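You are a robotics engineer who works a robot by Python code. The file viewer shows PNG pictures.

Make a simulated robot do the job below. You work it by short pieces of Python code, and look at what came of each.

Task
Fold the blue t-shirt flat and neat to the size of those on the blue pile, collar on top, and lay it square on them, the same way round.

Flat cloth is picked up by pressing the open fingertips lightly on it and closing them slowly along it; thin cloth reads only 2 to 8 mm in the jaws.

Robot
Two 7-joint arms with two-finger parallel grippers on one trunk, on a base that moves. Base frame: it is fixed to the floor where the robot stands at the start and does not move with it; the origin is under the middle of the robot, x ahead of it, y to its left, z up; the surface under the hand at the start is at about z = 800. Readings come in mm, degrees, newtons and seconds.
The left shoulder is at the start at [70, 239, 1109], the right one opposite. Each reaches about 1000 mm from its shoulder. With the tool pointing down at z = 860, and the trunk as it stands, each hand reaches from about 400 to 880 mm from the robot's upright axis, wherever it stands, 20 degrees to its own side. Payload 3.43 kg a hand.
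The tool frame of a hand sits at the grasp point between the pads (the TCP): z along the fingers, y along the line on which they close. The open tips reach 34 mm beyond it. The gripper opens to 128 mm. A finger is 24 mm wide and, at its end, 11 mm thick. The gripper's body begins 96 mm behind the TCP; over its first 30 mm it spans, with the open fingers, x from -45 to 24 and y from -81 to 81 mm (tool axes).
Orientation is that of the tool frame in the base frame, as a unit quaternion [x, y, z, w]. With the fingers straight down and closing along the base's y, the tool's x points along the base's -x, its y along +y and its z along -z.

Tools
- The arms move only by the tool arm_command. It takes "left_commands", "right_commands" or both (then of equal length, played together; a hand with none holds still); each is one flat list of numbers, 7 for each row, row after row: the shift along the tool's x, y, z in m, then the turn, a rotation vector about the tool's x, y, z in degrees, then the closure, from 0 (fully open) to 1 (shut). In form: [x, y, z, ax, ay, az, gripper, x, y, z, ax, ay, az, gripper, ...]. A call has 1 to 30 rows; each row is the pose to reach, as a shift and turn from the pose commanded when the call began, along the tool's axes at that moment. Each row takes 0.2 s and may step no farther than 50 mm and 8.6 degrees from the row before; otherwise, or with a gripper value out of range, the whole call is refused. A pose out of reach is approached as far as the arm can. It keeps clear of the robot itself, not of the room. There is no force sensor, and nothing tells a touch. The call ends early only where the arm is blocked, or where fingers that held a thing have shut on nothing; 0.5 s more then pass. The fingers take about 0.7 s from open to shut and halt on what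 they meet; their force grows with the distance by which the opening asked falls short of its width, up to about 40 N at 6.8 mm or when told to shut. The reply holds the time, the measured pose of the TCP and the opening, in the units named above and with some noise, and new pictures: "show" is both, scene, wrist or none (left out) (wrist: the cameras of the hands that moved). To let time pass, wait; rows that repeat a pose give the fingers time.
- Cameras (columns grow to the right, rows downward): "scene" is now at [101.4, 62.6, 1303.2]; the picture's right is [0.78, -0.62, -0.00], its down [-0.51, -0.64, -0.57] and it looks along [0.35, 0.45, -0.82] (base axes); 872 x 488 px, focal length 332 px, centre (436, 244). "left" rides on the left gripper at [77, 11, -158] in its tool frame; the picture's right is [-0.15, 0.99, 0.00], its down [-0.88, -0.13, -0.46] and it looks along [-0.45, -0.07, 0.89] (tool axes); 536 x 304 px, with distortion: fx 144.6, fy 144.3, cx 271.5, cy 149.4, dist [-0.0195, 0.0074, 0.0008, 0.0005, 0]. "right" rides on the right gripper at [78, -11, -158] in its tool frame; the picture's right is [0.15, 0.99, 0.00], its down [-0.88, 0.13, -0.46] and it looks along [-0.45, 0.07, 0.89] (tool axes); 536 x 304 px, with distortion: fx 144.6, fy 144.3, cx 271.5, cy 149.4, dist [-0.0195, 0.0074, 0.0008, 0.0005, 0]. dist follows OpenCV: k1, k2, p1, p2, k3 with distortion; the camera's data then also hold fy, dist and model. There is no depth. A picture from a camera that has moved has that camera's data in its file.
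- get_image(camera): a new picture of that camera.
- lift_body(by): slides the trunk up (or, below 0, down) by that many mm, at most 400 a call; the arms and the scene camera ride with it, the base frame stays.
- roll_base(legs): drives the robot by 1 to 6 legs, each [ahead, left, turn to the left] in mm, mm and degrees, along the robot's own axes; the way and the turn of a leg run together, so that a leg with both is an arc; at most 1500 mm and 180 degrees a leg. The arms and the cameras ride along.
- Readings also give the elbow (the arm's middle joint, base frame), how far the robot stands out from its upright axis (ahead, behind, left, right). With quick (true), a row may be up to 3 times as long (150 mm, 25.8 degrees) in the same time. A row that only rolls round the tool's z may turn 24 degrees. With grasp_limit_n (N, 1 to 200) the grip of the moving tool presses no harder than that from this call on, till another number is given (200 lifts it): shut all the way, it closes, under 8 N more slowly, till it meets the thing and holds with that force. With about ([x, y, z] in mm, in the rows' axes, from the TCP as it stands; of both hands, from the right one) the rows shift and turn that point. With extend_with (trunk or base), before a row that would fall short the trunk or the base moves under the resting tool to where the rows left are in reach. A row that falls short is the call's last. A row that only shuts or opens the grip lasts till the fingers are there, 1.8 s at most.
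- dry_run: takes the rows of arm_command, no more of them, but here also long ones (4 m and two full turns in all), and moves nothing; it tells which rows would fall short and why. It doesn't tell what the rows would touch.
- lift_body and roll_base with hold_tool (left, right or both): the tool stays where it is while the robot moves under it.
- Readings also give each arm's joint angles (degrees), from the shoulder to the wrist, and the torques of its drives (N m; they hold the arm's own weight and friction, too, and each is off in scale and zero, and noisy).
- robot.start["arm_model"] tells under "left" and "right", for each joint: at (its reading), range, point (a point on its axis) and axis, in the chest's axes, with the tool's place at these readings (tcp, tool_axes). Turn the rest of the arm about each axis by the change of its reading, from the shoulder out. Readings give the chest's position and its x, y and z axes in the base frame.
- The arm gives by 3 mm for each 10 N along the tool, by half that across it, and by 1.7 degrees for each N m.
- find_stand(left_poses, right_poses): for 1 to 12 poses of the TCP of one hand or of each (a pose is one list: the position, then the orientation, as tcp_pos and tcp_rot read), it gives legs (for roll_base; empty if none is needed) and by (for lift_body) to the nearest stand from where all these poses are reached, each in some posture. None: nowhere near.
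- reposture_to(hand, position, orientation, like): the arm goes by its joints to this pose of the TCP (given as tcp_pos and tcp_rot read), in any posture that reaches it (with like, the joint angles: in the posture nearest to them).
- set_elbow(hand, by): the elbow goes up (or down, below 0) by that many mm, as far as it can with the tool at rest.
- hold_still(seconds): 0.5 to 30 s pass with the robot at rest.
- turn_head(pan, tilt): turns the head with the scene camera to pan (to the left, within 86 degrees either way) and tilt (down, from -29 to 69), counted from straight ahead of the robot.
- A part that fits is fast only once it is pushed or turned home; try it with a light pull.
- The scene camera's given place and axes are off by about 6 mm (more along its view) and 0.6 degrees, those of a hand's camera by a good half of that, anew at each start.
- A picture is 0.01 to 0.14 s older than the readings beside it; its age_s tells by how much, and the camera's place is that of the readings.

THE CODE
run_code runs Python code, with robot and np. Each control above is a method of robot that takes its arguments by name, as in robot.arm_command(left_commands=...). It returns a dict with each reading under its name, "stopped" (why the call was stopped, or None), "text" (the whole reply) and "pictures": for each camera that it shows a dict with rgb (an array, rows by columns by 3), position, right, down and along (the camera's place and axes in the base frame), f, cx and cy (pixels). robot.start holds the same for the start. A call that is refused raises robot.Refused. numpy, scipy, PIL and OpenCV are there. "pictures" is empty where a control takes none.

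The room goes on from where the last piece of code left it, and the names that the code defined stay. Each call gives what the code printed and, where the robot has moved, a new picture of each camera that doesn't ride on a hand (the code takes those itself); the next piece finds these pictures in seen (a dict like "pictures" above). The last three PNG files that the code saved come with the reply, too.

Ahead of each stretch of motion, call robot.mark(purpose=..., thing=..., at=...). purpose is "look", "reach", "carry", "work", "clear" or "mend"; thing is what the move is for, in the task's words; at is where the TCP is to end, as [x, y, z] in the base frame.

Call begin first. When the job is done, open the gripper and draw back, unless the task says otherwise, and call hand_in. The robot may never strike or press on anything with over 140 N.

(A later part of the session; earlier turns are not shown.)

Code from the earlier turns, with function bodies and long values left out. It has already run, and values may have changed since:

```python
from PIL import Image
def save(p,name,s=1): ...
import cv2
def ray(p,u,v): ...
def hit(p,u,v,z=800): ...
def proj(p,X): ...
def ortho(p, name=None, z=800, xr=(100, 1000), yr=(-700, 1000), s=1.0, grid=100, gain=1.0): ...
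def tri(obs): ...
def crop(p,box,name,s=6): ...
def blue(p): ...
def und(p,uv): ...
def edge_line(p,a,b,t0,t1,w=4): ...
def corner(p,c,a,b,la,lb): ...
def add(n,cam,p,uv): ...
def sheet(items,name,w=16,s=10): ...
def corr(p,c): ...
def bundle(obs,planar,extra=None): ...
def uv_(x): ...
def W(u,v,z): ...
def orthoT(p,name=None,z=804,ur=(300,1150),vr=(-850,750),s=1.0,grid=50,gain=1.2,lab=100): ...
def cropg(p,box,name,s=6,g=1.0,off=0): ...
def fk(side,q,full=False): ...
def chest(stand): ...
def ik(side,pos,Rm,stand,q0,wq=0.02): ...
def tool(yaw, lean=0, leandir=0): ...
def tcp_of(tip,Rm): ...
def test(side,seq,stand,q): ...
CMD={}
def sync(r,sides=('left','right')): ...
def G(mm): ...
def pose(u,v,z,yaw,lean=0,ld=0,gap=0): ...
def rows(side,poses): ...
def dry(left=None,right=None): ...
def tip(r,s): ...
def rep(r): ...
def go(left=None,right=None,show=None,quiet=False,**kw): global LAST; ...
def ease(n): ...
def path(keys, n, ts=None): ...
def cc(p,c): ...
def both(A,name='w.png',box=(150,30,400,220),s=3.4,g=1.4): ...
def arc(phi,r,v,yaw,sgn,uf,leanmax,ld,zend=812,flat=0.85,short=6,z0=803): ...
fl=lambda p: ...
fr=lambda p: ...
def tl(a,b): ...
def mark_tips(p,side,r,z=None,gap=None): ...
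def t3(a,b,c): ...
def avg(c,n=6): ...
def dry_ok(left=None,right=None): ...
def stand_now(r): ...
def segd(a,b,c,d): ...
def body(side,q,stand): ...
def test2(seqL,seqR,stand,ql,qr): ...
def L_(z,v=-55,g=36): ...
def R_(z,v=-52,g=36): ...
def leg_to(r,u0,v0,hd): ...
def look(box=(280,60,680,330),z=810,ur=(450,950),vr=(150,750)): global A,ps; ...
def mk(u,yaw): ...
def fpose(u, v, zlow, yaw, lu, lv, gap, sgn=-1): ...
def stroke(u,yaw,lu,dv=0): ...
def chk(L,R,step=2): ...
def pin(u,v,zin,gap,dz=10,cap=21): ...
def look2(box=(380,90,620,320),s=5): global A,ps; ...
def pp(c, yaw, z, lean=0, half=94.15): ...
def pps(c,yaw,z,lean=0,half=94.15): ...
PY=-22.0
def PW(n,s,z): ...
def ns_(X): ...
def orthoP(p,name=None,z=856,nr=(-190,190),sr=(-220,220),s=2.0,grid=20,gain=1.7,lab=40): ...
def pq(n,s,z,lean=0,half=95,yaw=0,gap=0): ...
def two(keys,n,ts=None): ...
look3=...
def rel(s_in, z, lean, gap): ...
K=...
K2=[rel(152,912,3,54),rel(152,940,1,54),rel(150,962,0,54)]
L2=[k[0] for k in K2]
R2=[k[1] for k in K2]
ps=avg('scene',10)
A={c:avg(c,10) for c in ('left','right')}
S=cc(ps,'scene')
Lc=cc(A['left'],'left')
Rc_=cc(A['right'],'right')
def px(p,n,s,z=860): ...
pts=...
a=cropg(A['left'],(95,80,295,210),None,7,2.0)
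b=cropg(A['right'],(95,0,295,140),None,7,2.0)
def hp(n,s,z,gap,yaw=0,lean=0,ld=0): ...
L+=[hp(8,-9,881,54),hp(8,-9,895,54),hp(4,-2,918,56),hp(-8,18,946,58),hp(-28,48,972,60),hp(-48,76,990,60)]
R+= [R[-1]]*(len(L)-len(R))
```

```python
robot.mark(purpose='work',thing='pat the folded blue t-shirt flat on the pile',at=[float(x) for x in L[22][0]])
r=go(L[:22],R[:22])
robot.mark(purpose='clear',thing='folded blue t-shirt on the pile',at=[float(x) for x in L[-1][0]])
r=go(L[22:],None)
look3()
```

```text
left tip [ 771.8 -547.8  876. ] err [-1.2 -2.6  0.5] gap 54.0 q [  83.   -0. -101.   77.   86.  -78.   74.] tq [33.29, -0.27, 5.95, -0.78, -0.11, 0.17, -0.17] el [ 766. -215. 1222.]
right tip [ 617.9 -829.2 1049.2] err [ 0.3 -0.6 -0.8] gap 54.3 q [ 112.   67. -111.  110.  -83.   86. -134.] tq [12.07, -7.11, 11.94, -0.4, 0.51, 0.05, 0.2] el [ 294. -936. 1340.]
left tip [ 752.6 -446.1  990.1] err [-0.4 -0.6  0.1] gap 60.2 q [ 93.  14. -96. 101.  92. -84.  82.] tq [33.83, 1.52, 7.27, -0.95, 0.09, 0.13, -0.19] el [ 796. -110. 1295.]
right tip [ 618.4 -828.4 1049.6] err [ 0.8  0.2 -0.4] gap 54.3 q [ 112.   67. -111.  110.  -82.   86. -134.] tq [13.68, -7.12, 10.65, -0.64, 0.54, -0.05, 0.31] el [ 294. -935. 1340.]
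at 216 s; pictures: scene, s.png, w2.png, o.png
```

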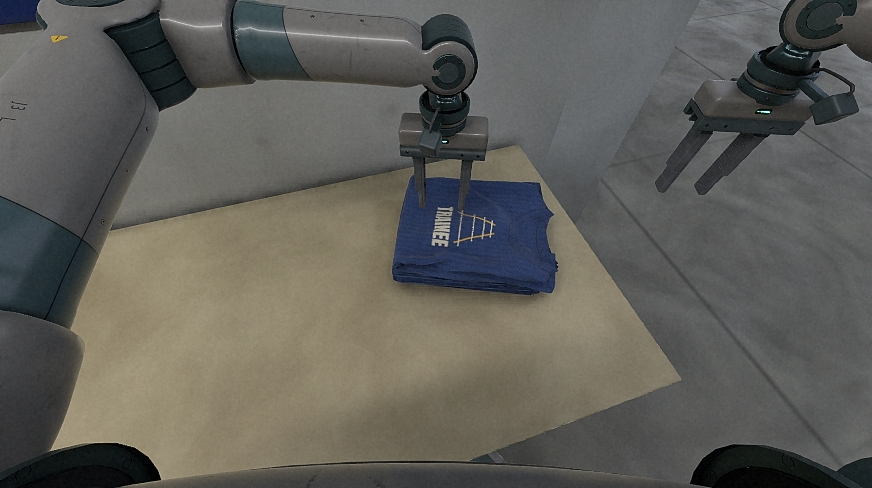

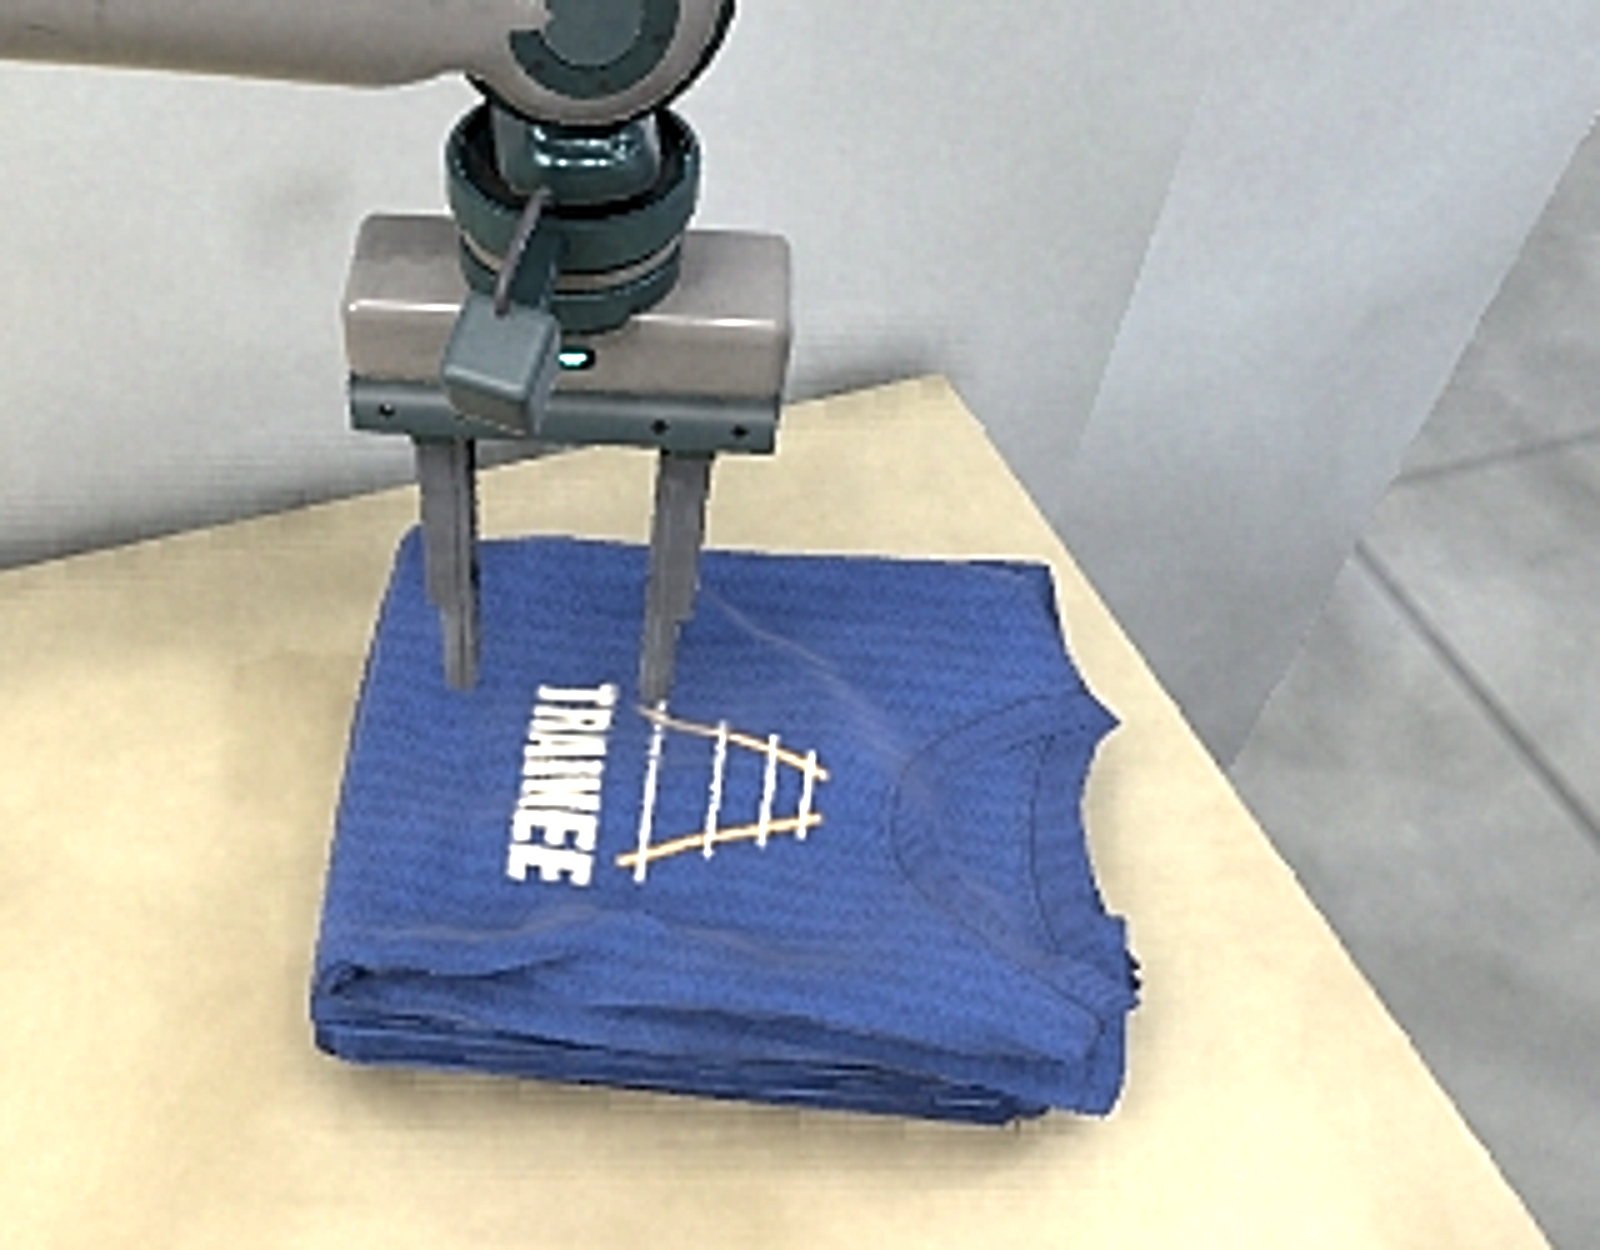

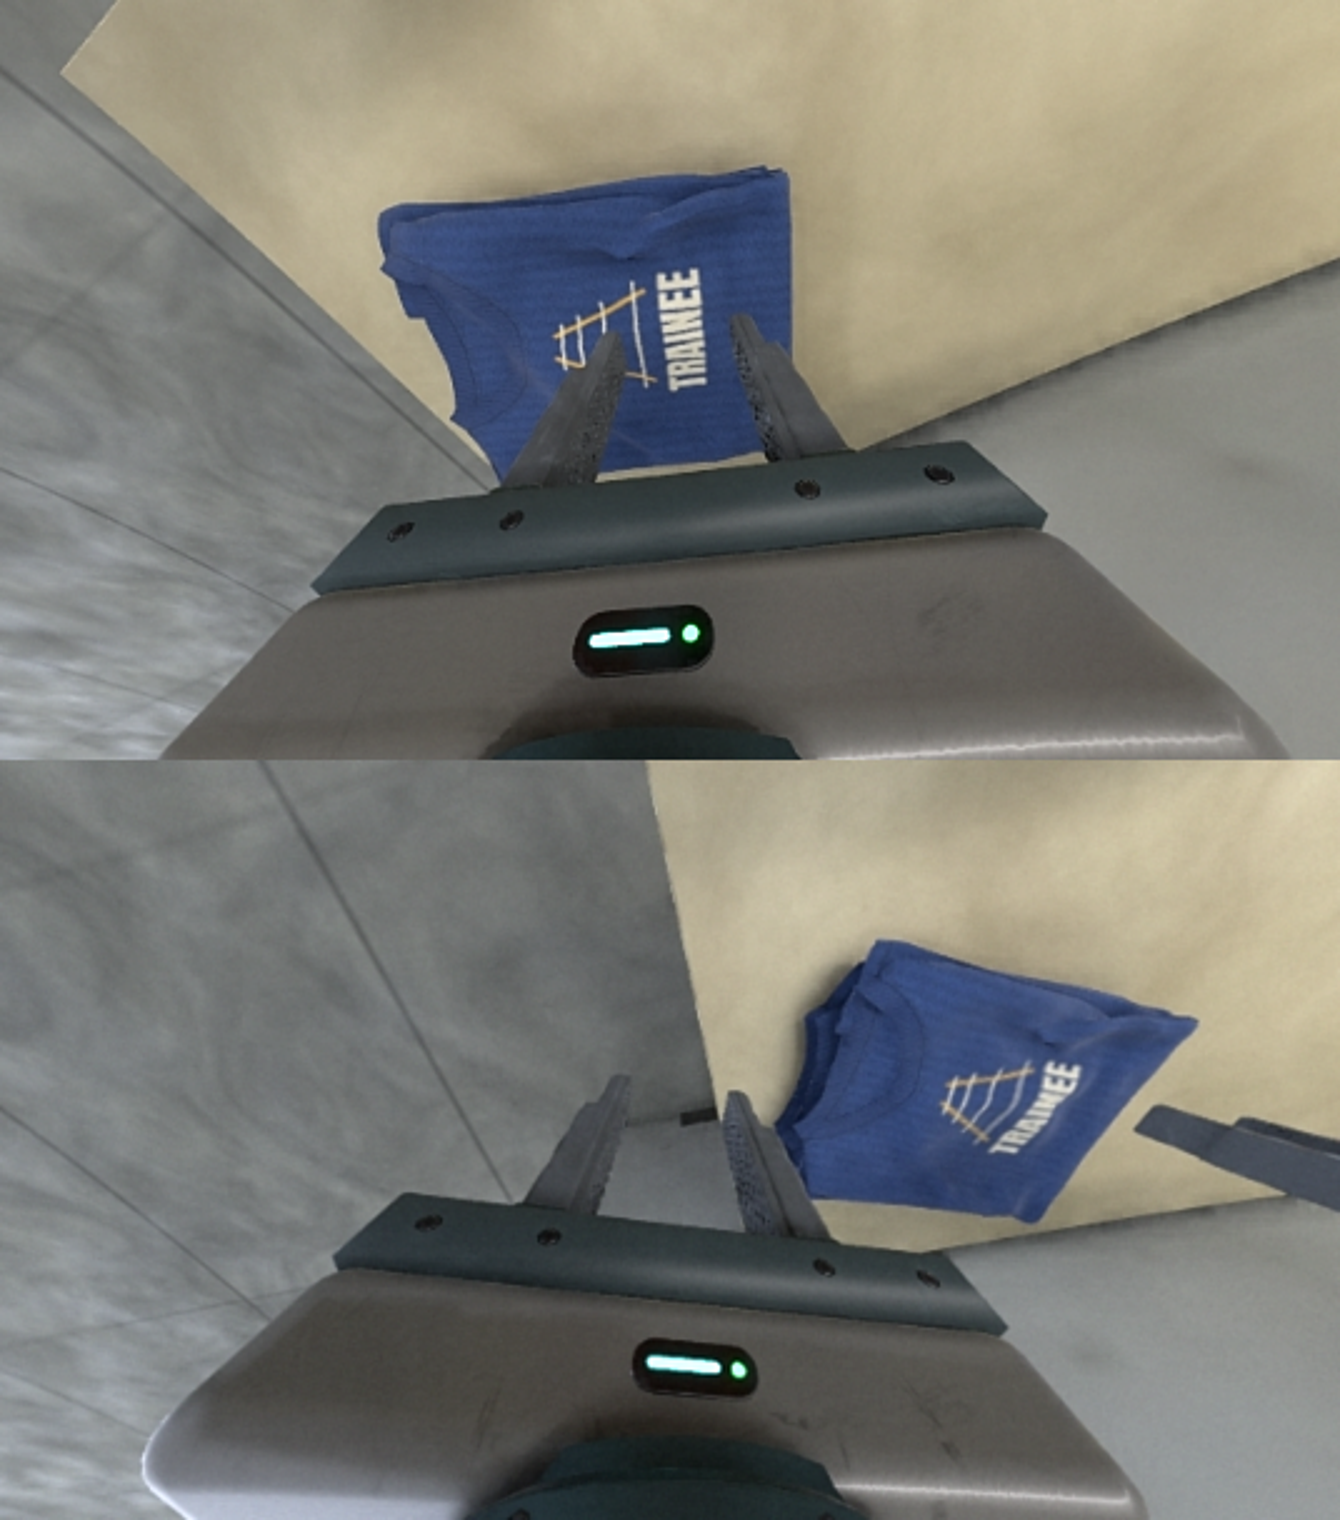

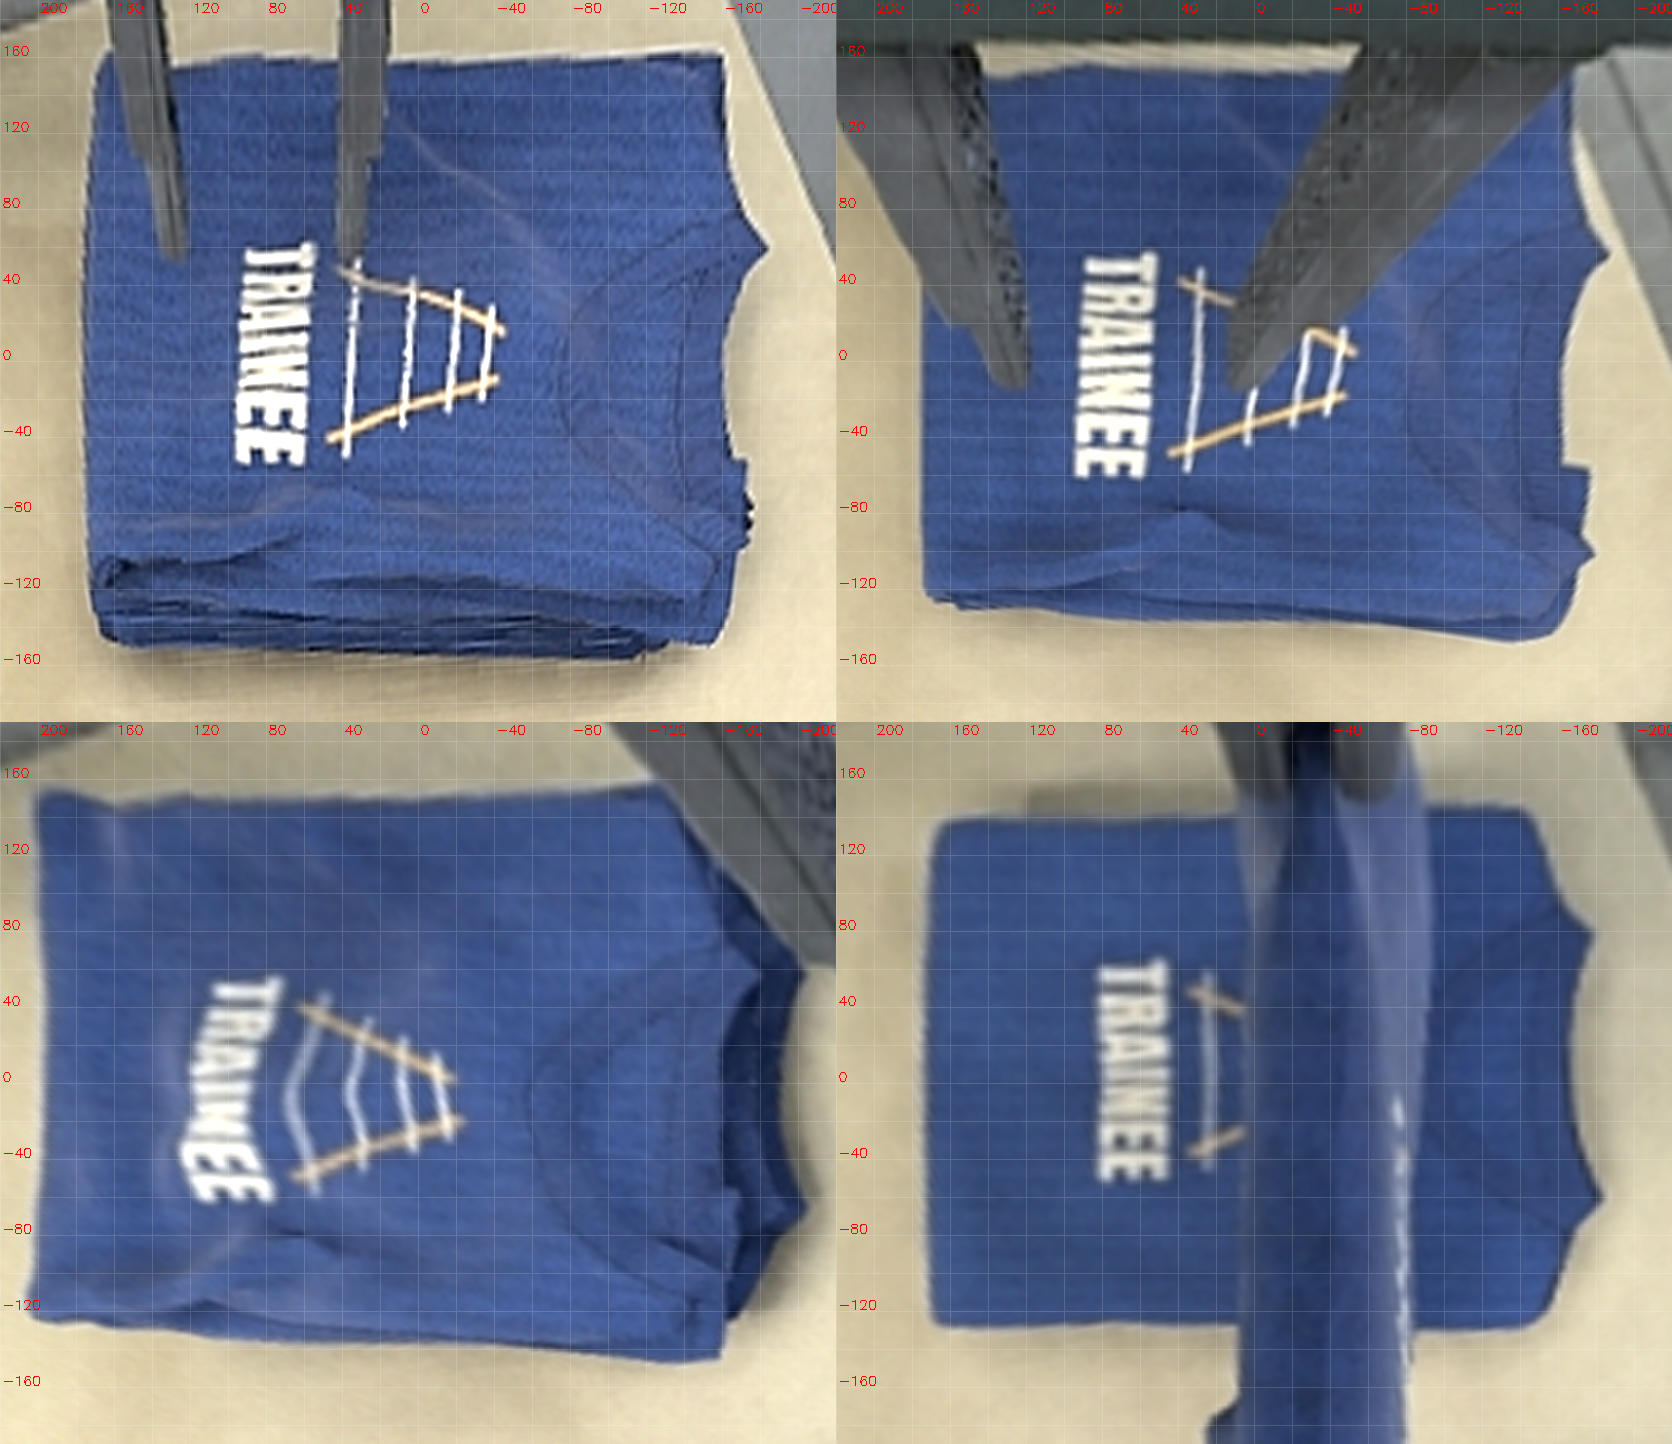

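```python
ps=avg('scene',10);A={c:avg(c,10) for c in ('left','right')}
S=cc(ps,'scene');Lc=cc(A['left'],'left');Rc_=cc(A['right'],'right')
cropg(A['right'],(295,60,490,195),'w2.png',8,2.2)
pts={'rail far tip':[(16,-45),(5,-53),(3,-20)],'rail near tip':[(-10,-42),(-19,-48),(-20,-24)],'rail near foot':[(-41,48),(-48,45),(-50,65)],
 'far collar tip':[(59,-184),(55,-187),(56,-179)],'near fold corner':[(-122,173),(-122,174),(-122,205)],'near hem corner':[(-146,-158),(-145,-157),(-145,-160)]}
for k,v in pts.items():
    X,e=tri([px(p,*q) for p,q in zip((S,Lc,Rc_),v) if q]);print(k,ns_(X).round(1),np.abs(e).max())
# top view at the shirt's own height, with the pile's top shirt outlined
im=orthoP(Lc,z=872,s=2.2,grid=0);im2=orthoP(S,z=872,s=2.2,grid=0)
ol=np.array([(-128,176),(141,176),(146,-147),(83,-183),(10,-168),(-61,-188),(-130,-150)])
for I in (im,im2): cv2.polylines(I,[np.int32([((220-s)*2.2,(190-n)*2.2) for n,s in ol])],True,(255,60,60),1)
Image.fromarray(np.hstack([im,im2])).save('o.png')
```

```text
rail far tip [ -4.8 -41.4 885.8] 0.3
rail near tip [-24.7 -39.6 879.2] 0.3
rail near foot [-52.3  47.6 876.5] 0.2
far collar tip [  52.6 -181.7  866.5] 0.4
near fold corner [-124.5  171.1  877.9] 3.3
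near hem corner [-145.1 -158.8  857.8] 0.1
at 216 s; pictures: w2.png, o.png
```

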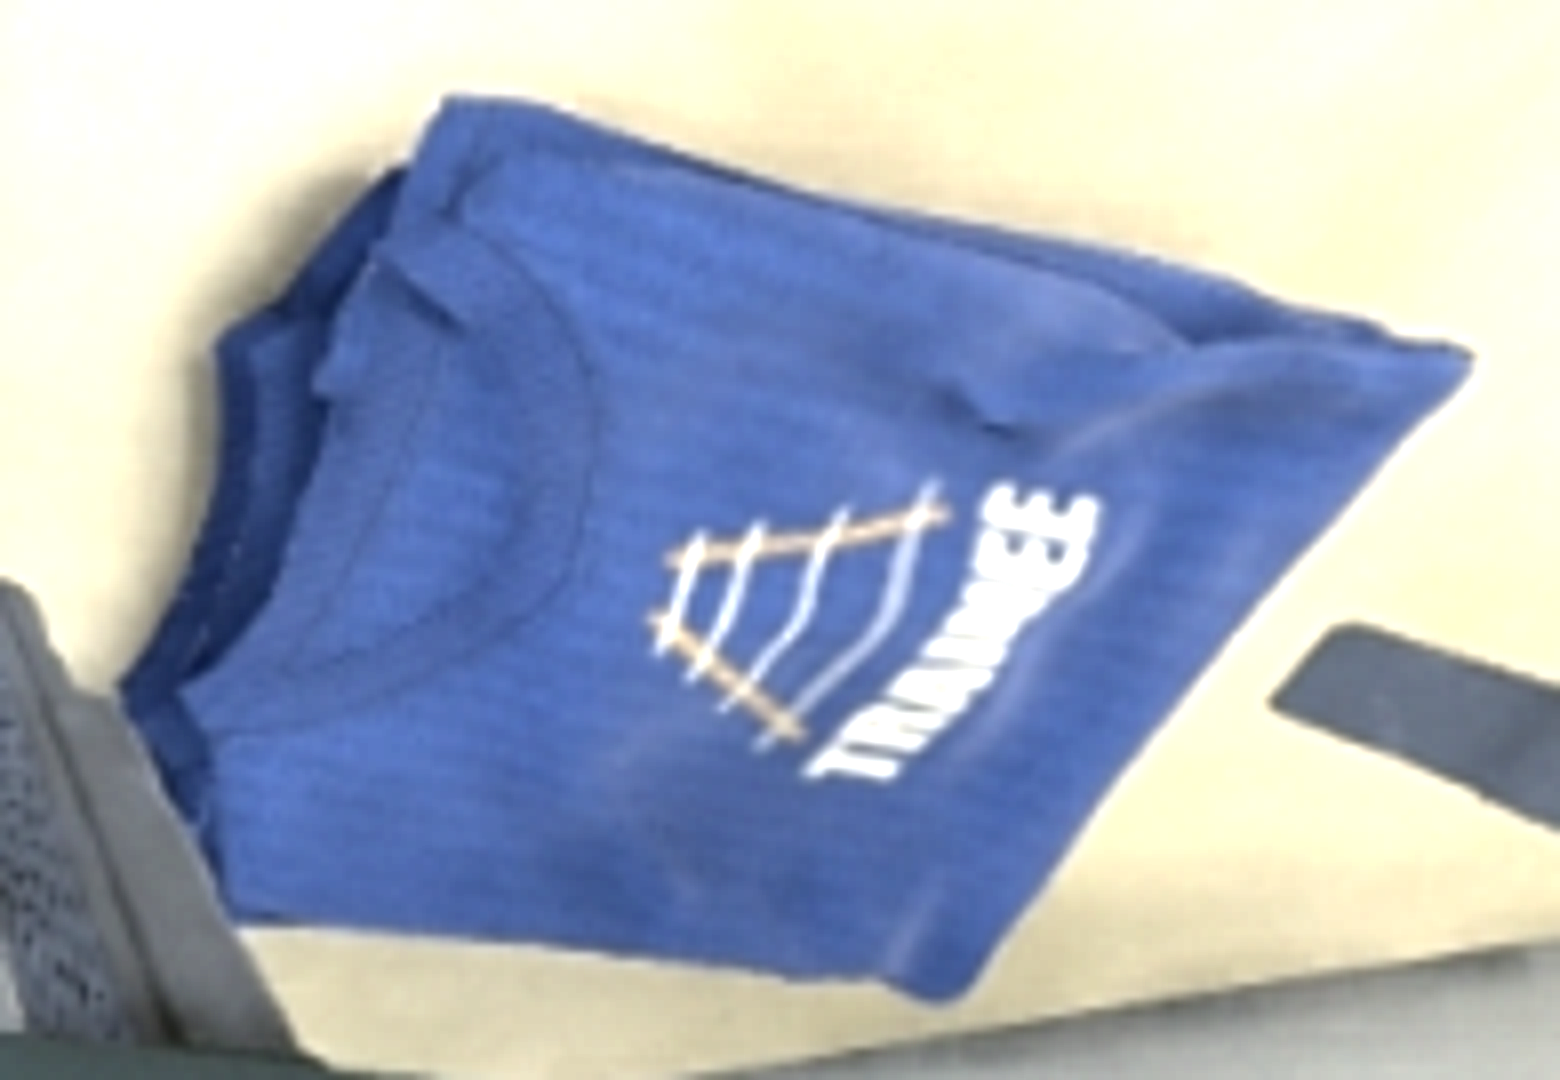

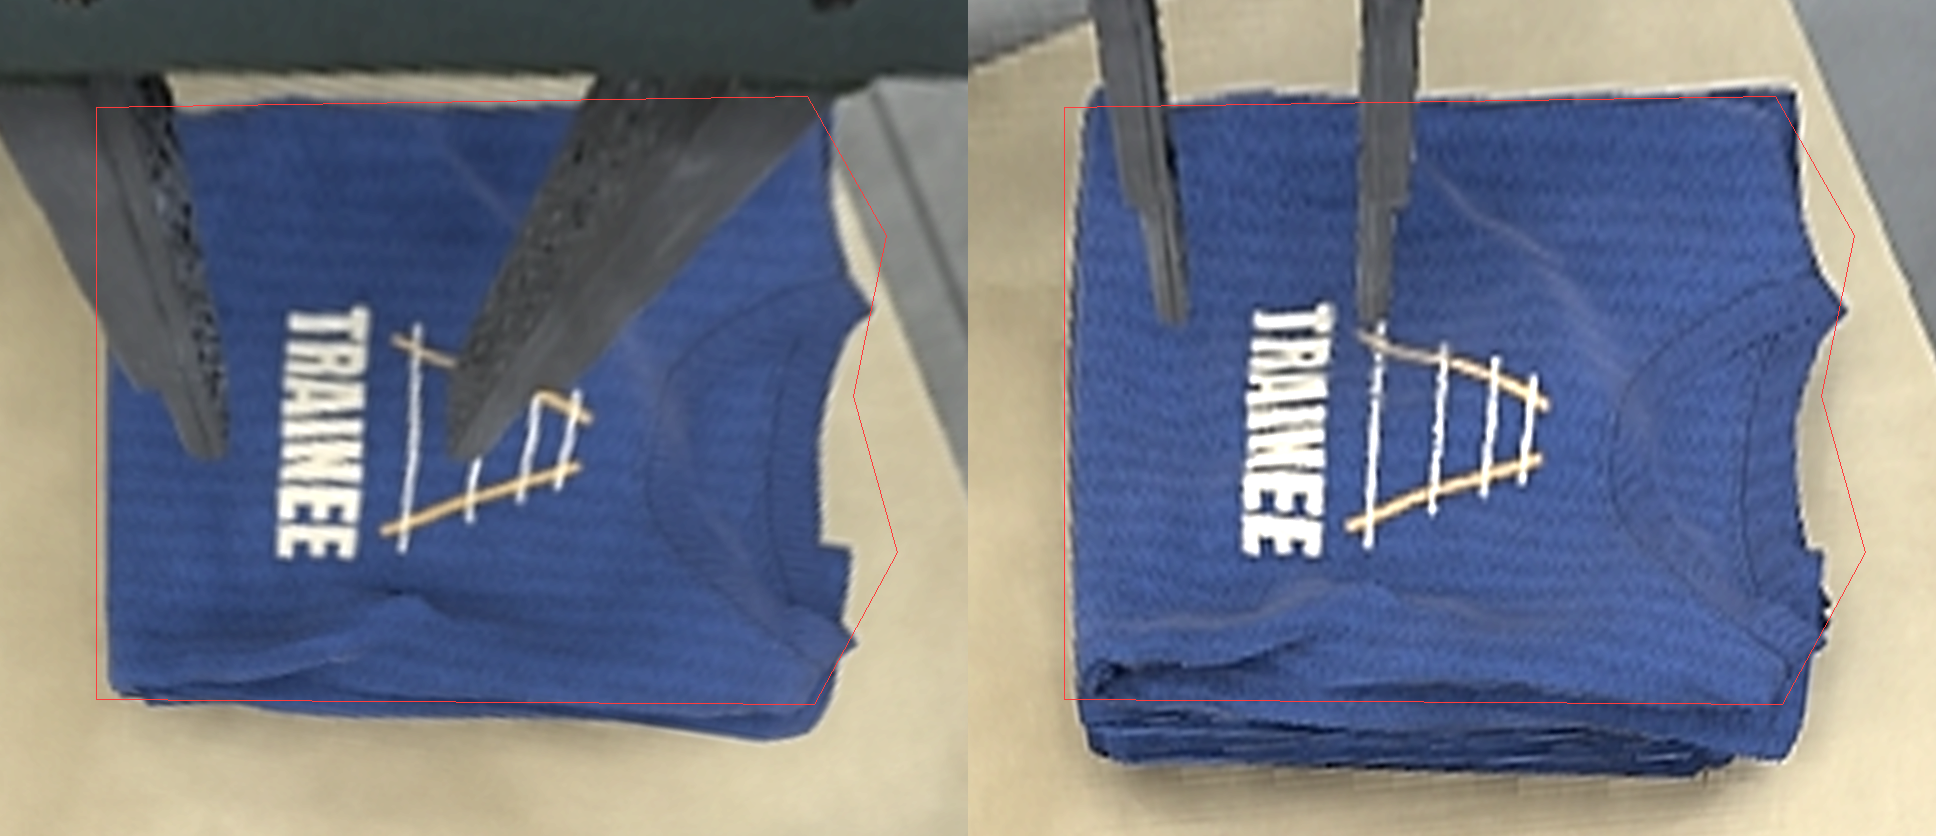

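```python
L=path([CMD['left'],hp(-85,170,1030,66),hp(-120,290,1050,70)],10)
if dry_ok(L,None):
    robot.mark(purpose='clear',thing='hands away from the blue pile',at=[float(x) for x in L[-1][0]])
    r=go(L,None)
    ps=avg('scene',6);cropg(ps,(340,130,620,330),'s.png',6,2.0)
```

```text
left tip [ 765.8 -220.9 1050.9] err [-0.7 -0.6  0.9] gap 69.1 q [ 99.  46. -94. 124.  96. -88.  73.] tq [27.22, -0.12, 6.11, -1.67, 0.13, 0.13, -0.24] el [ 759.  120. 1327.]
right tip [ 618.5 -827.9 1049.8] err [ 0.9  0.7 -0.2] gap 54.3 q [ 112.   67. -111.  110.  -82.   86. -134.] tq [12.25, -6.46, 11.3, -1.15, 0.46, 0.03, 0.15] el [ 294. -936. 1340.]
at 218 s; pictures: scene, s.png
```

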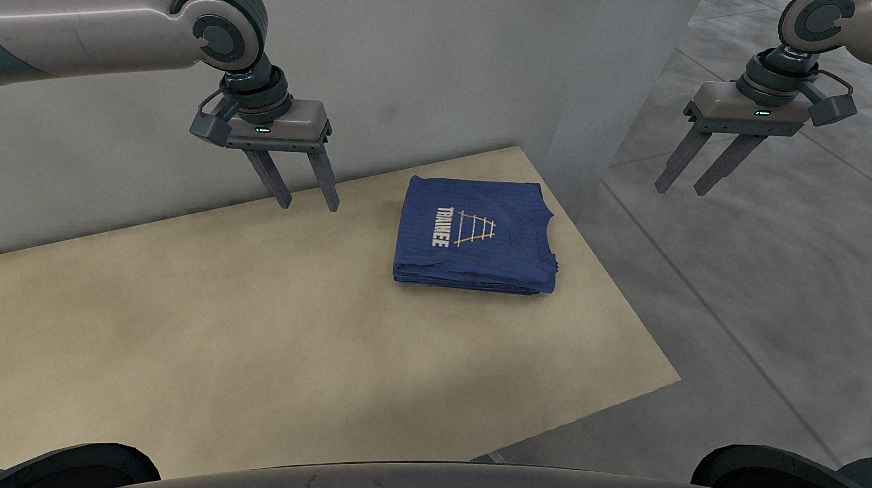

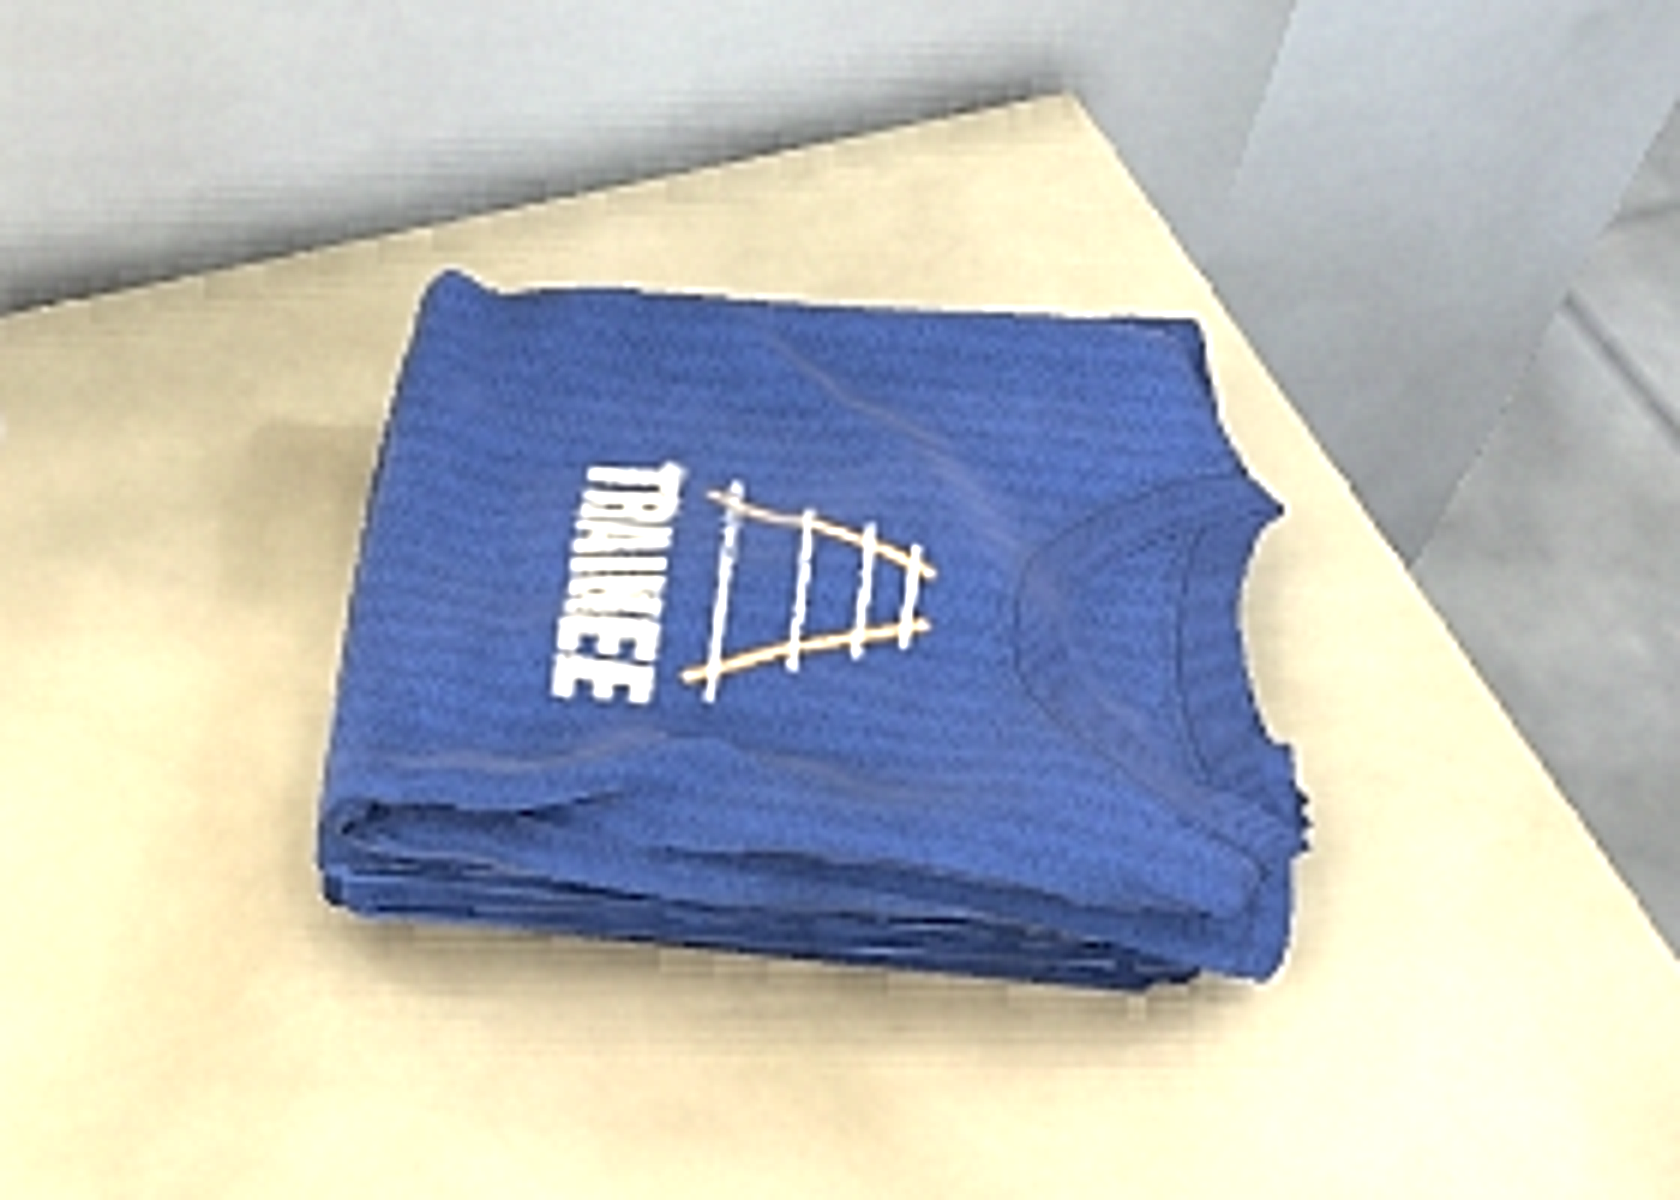

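Request:
hand_in()

```text
Handed in.
```

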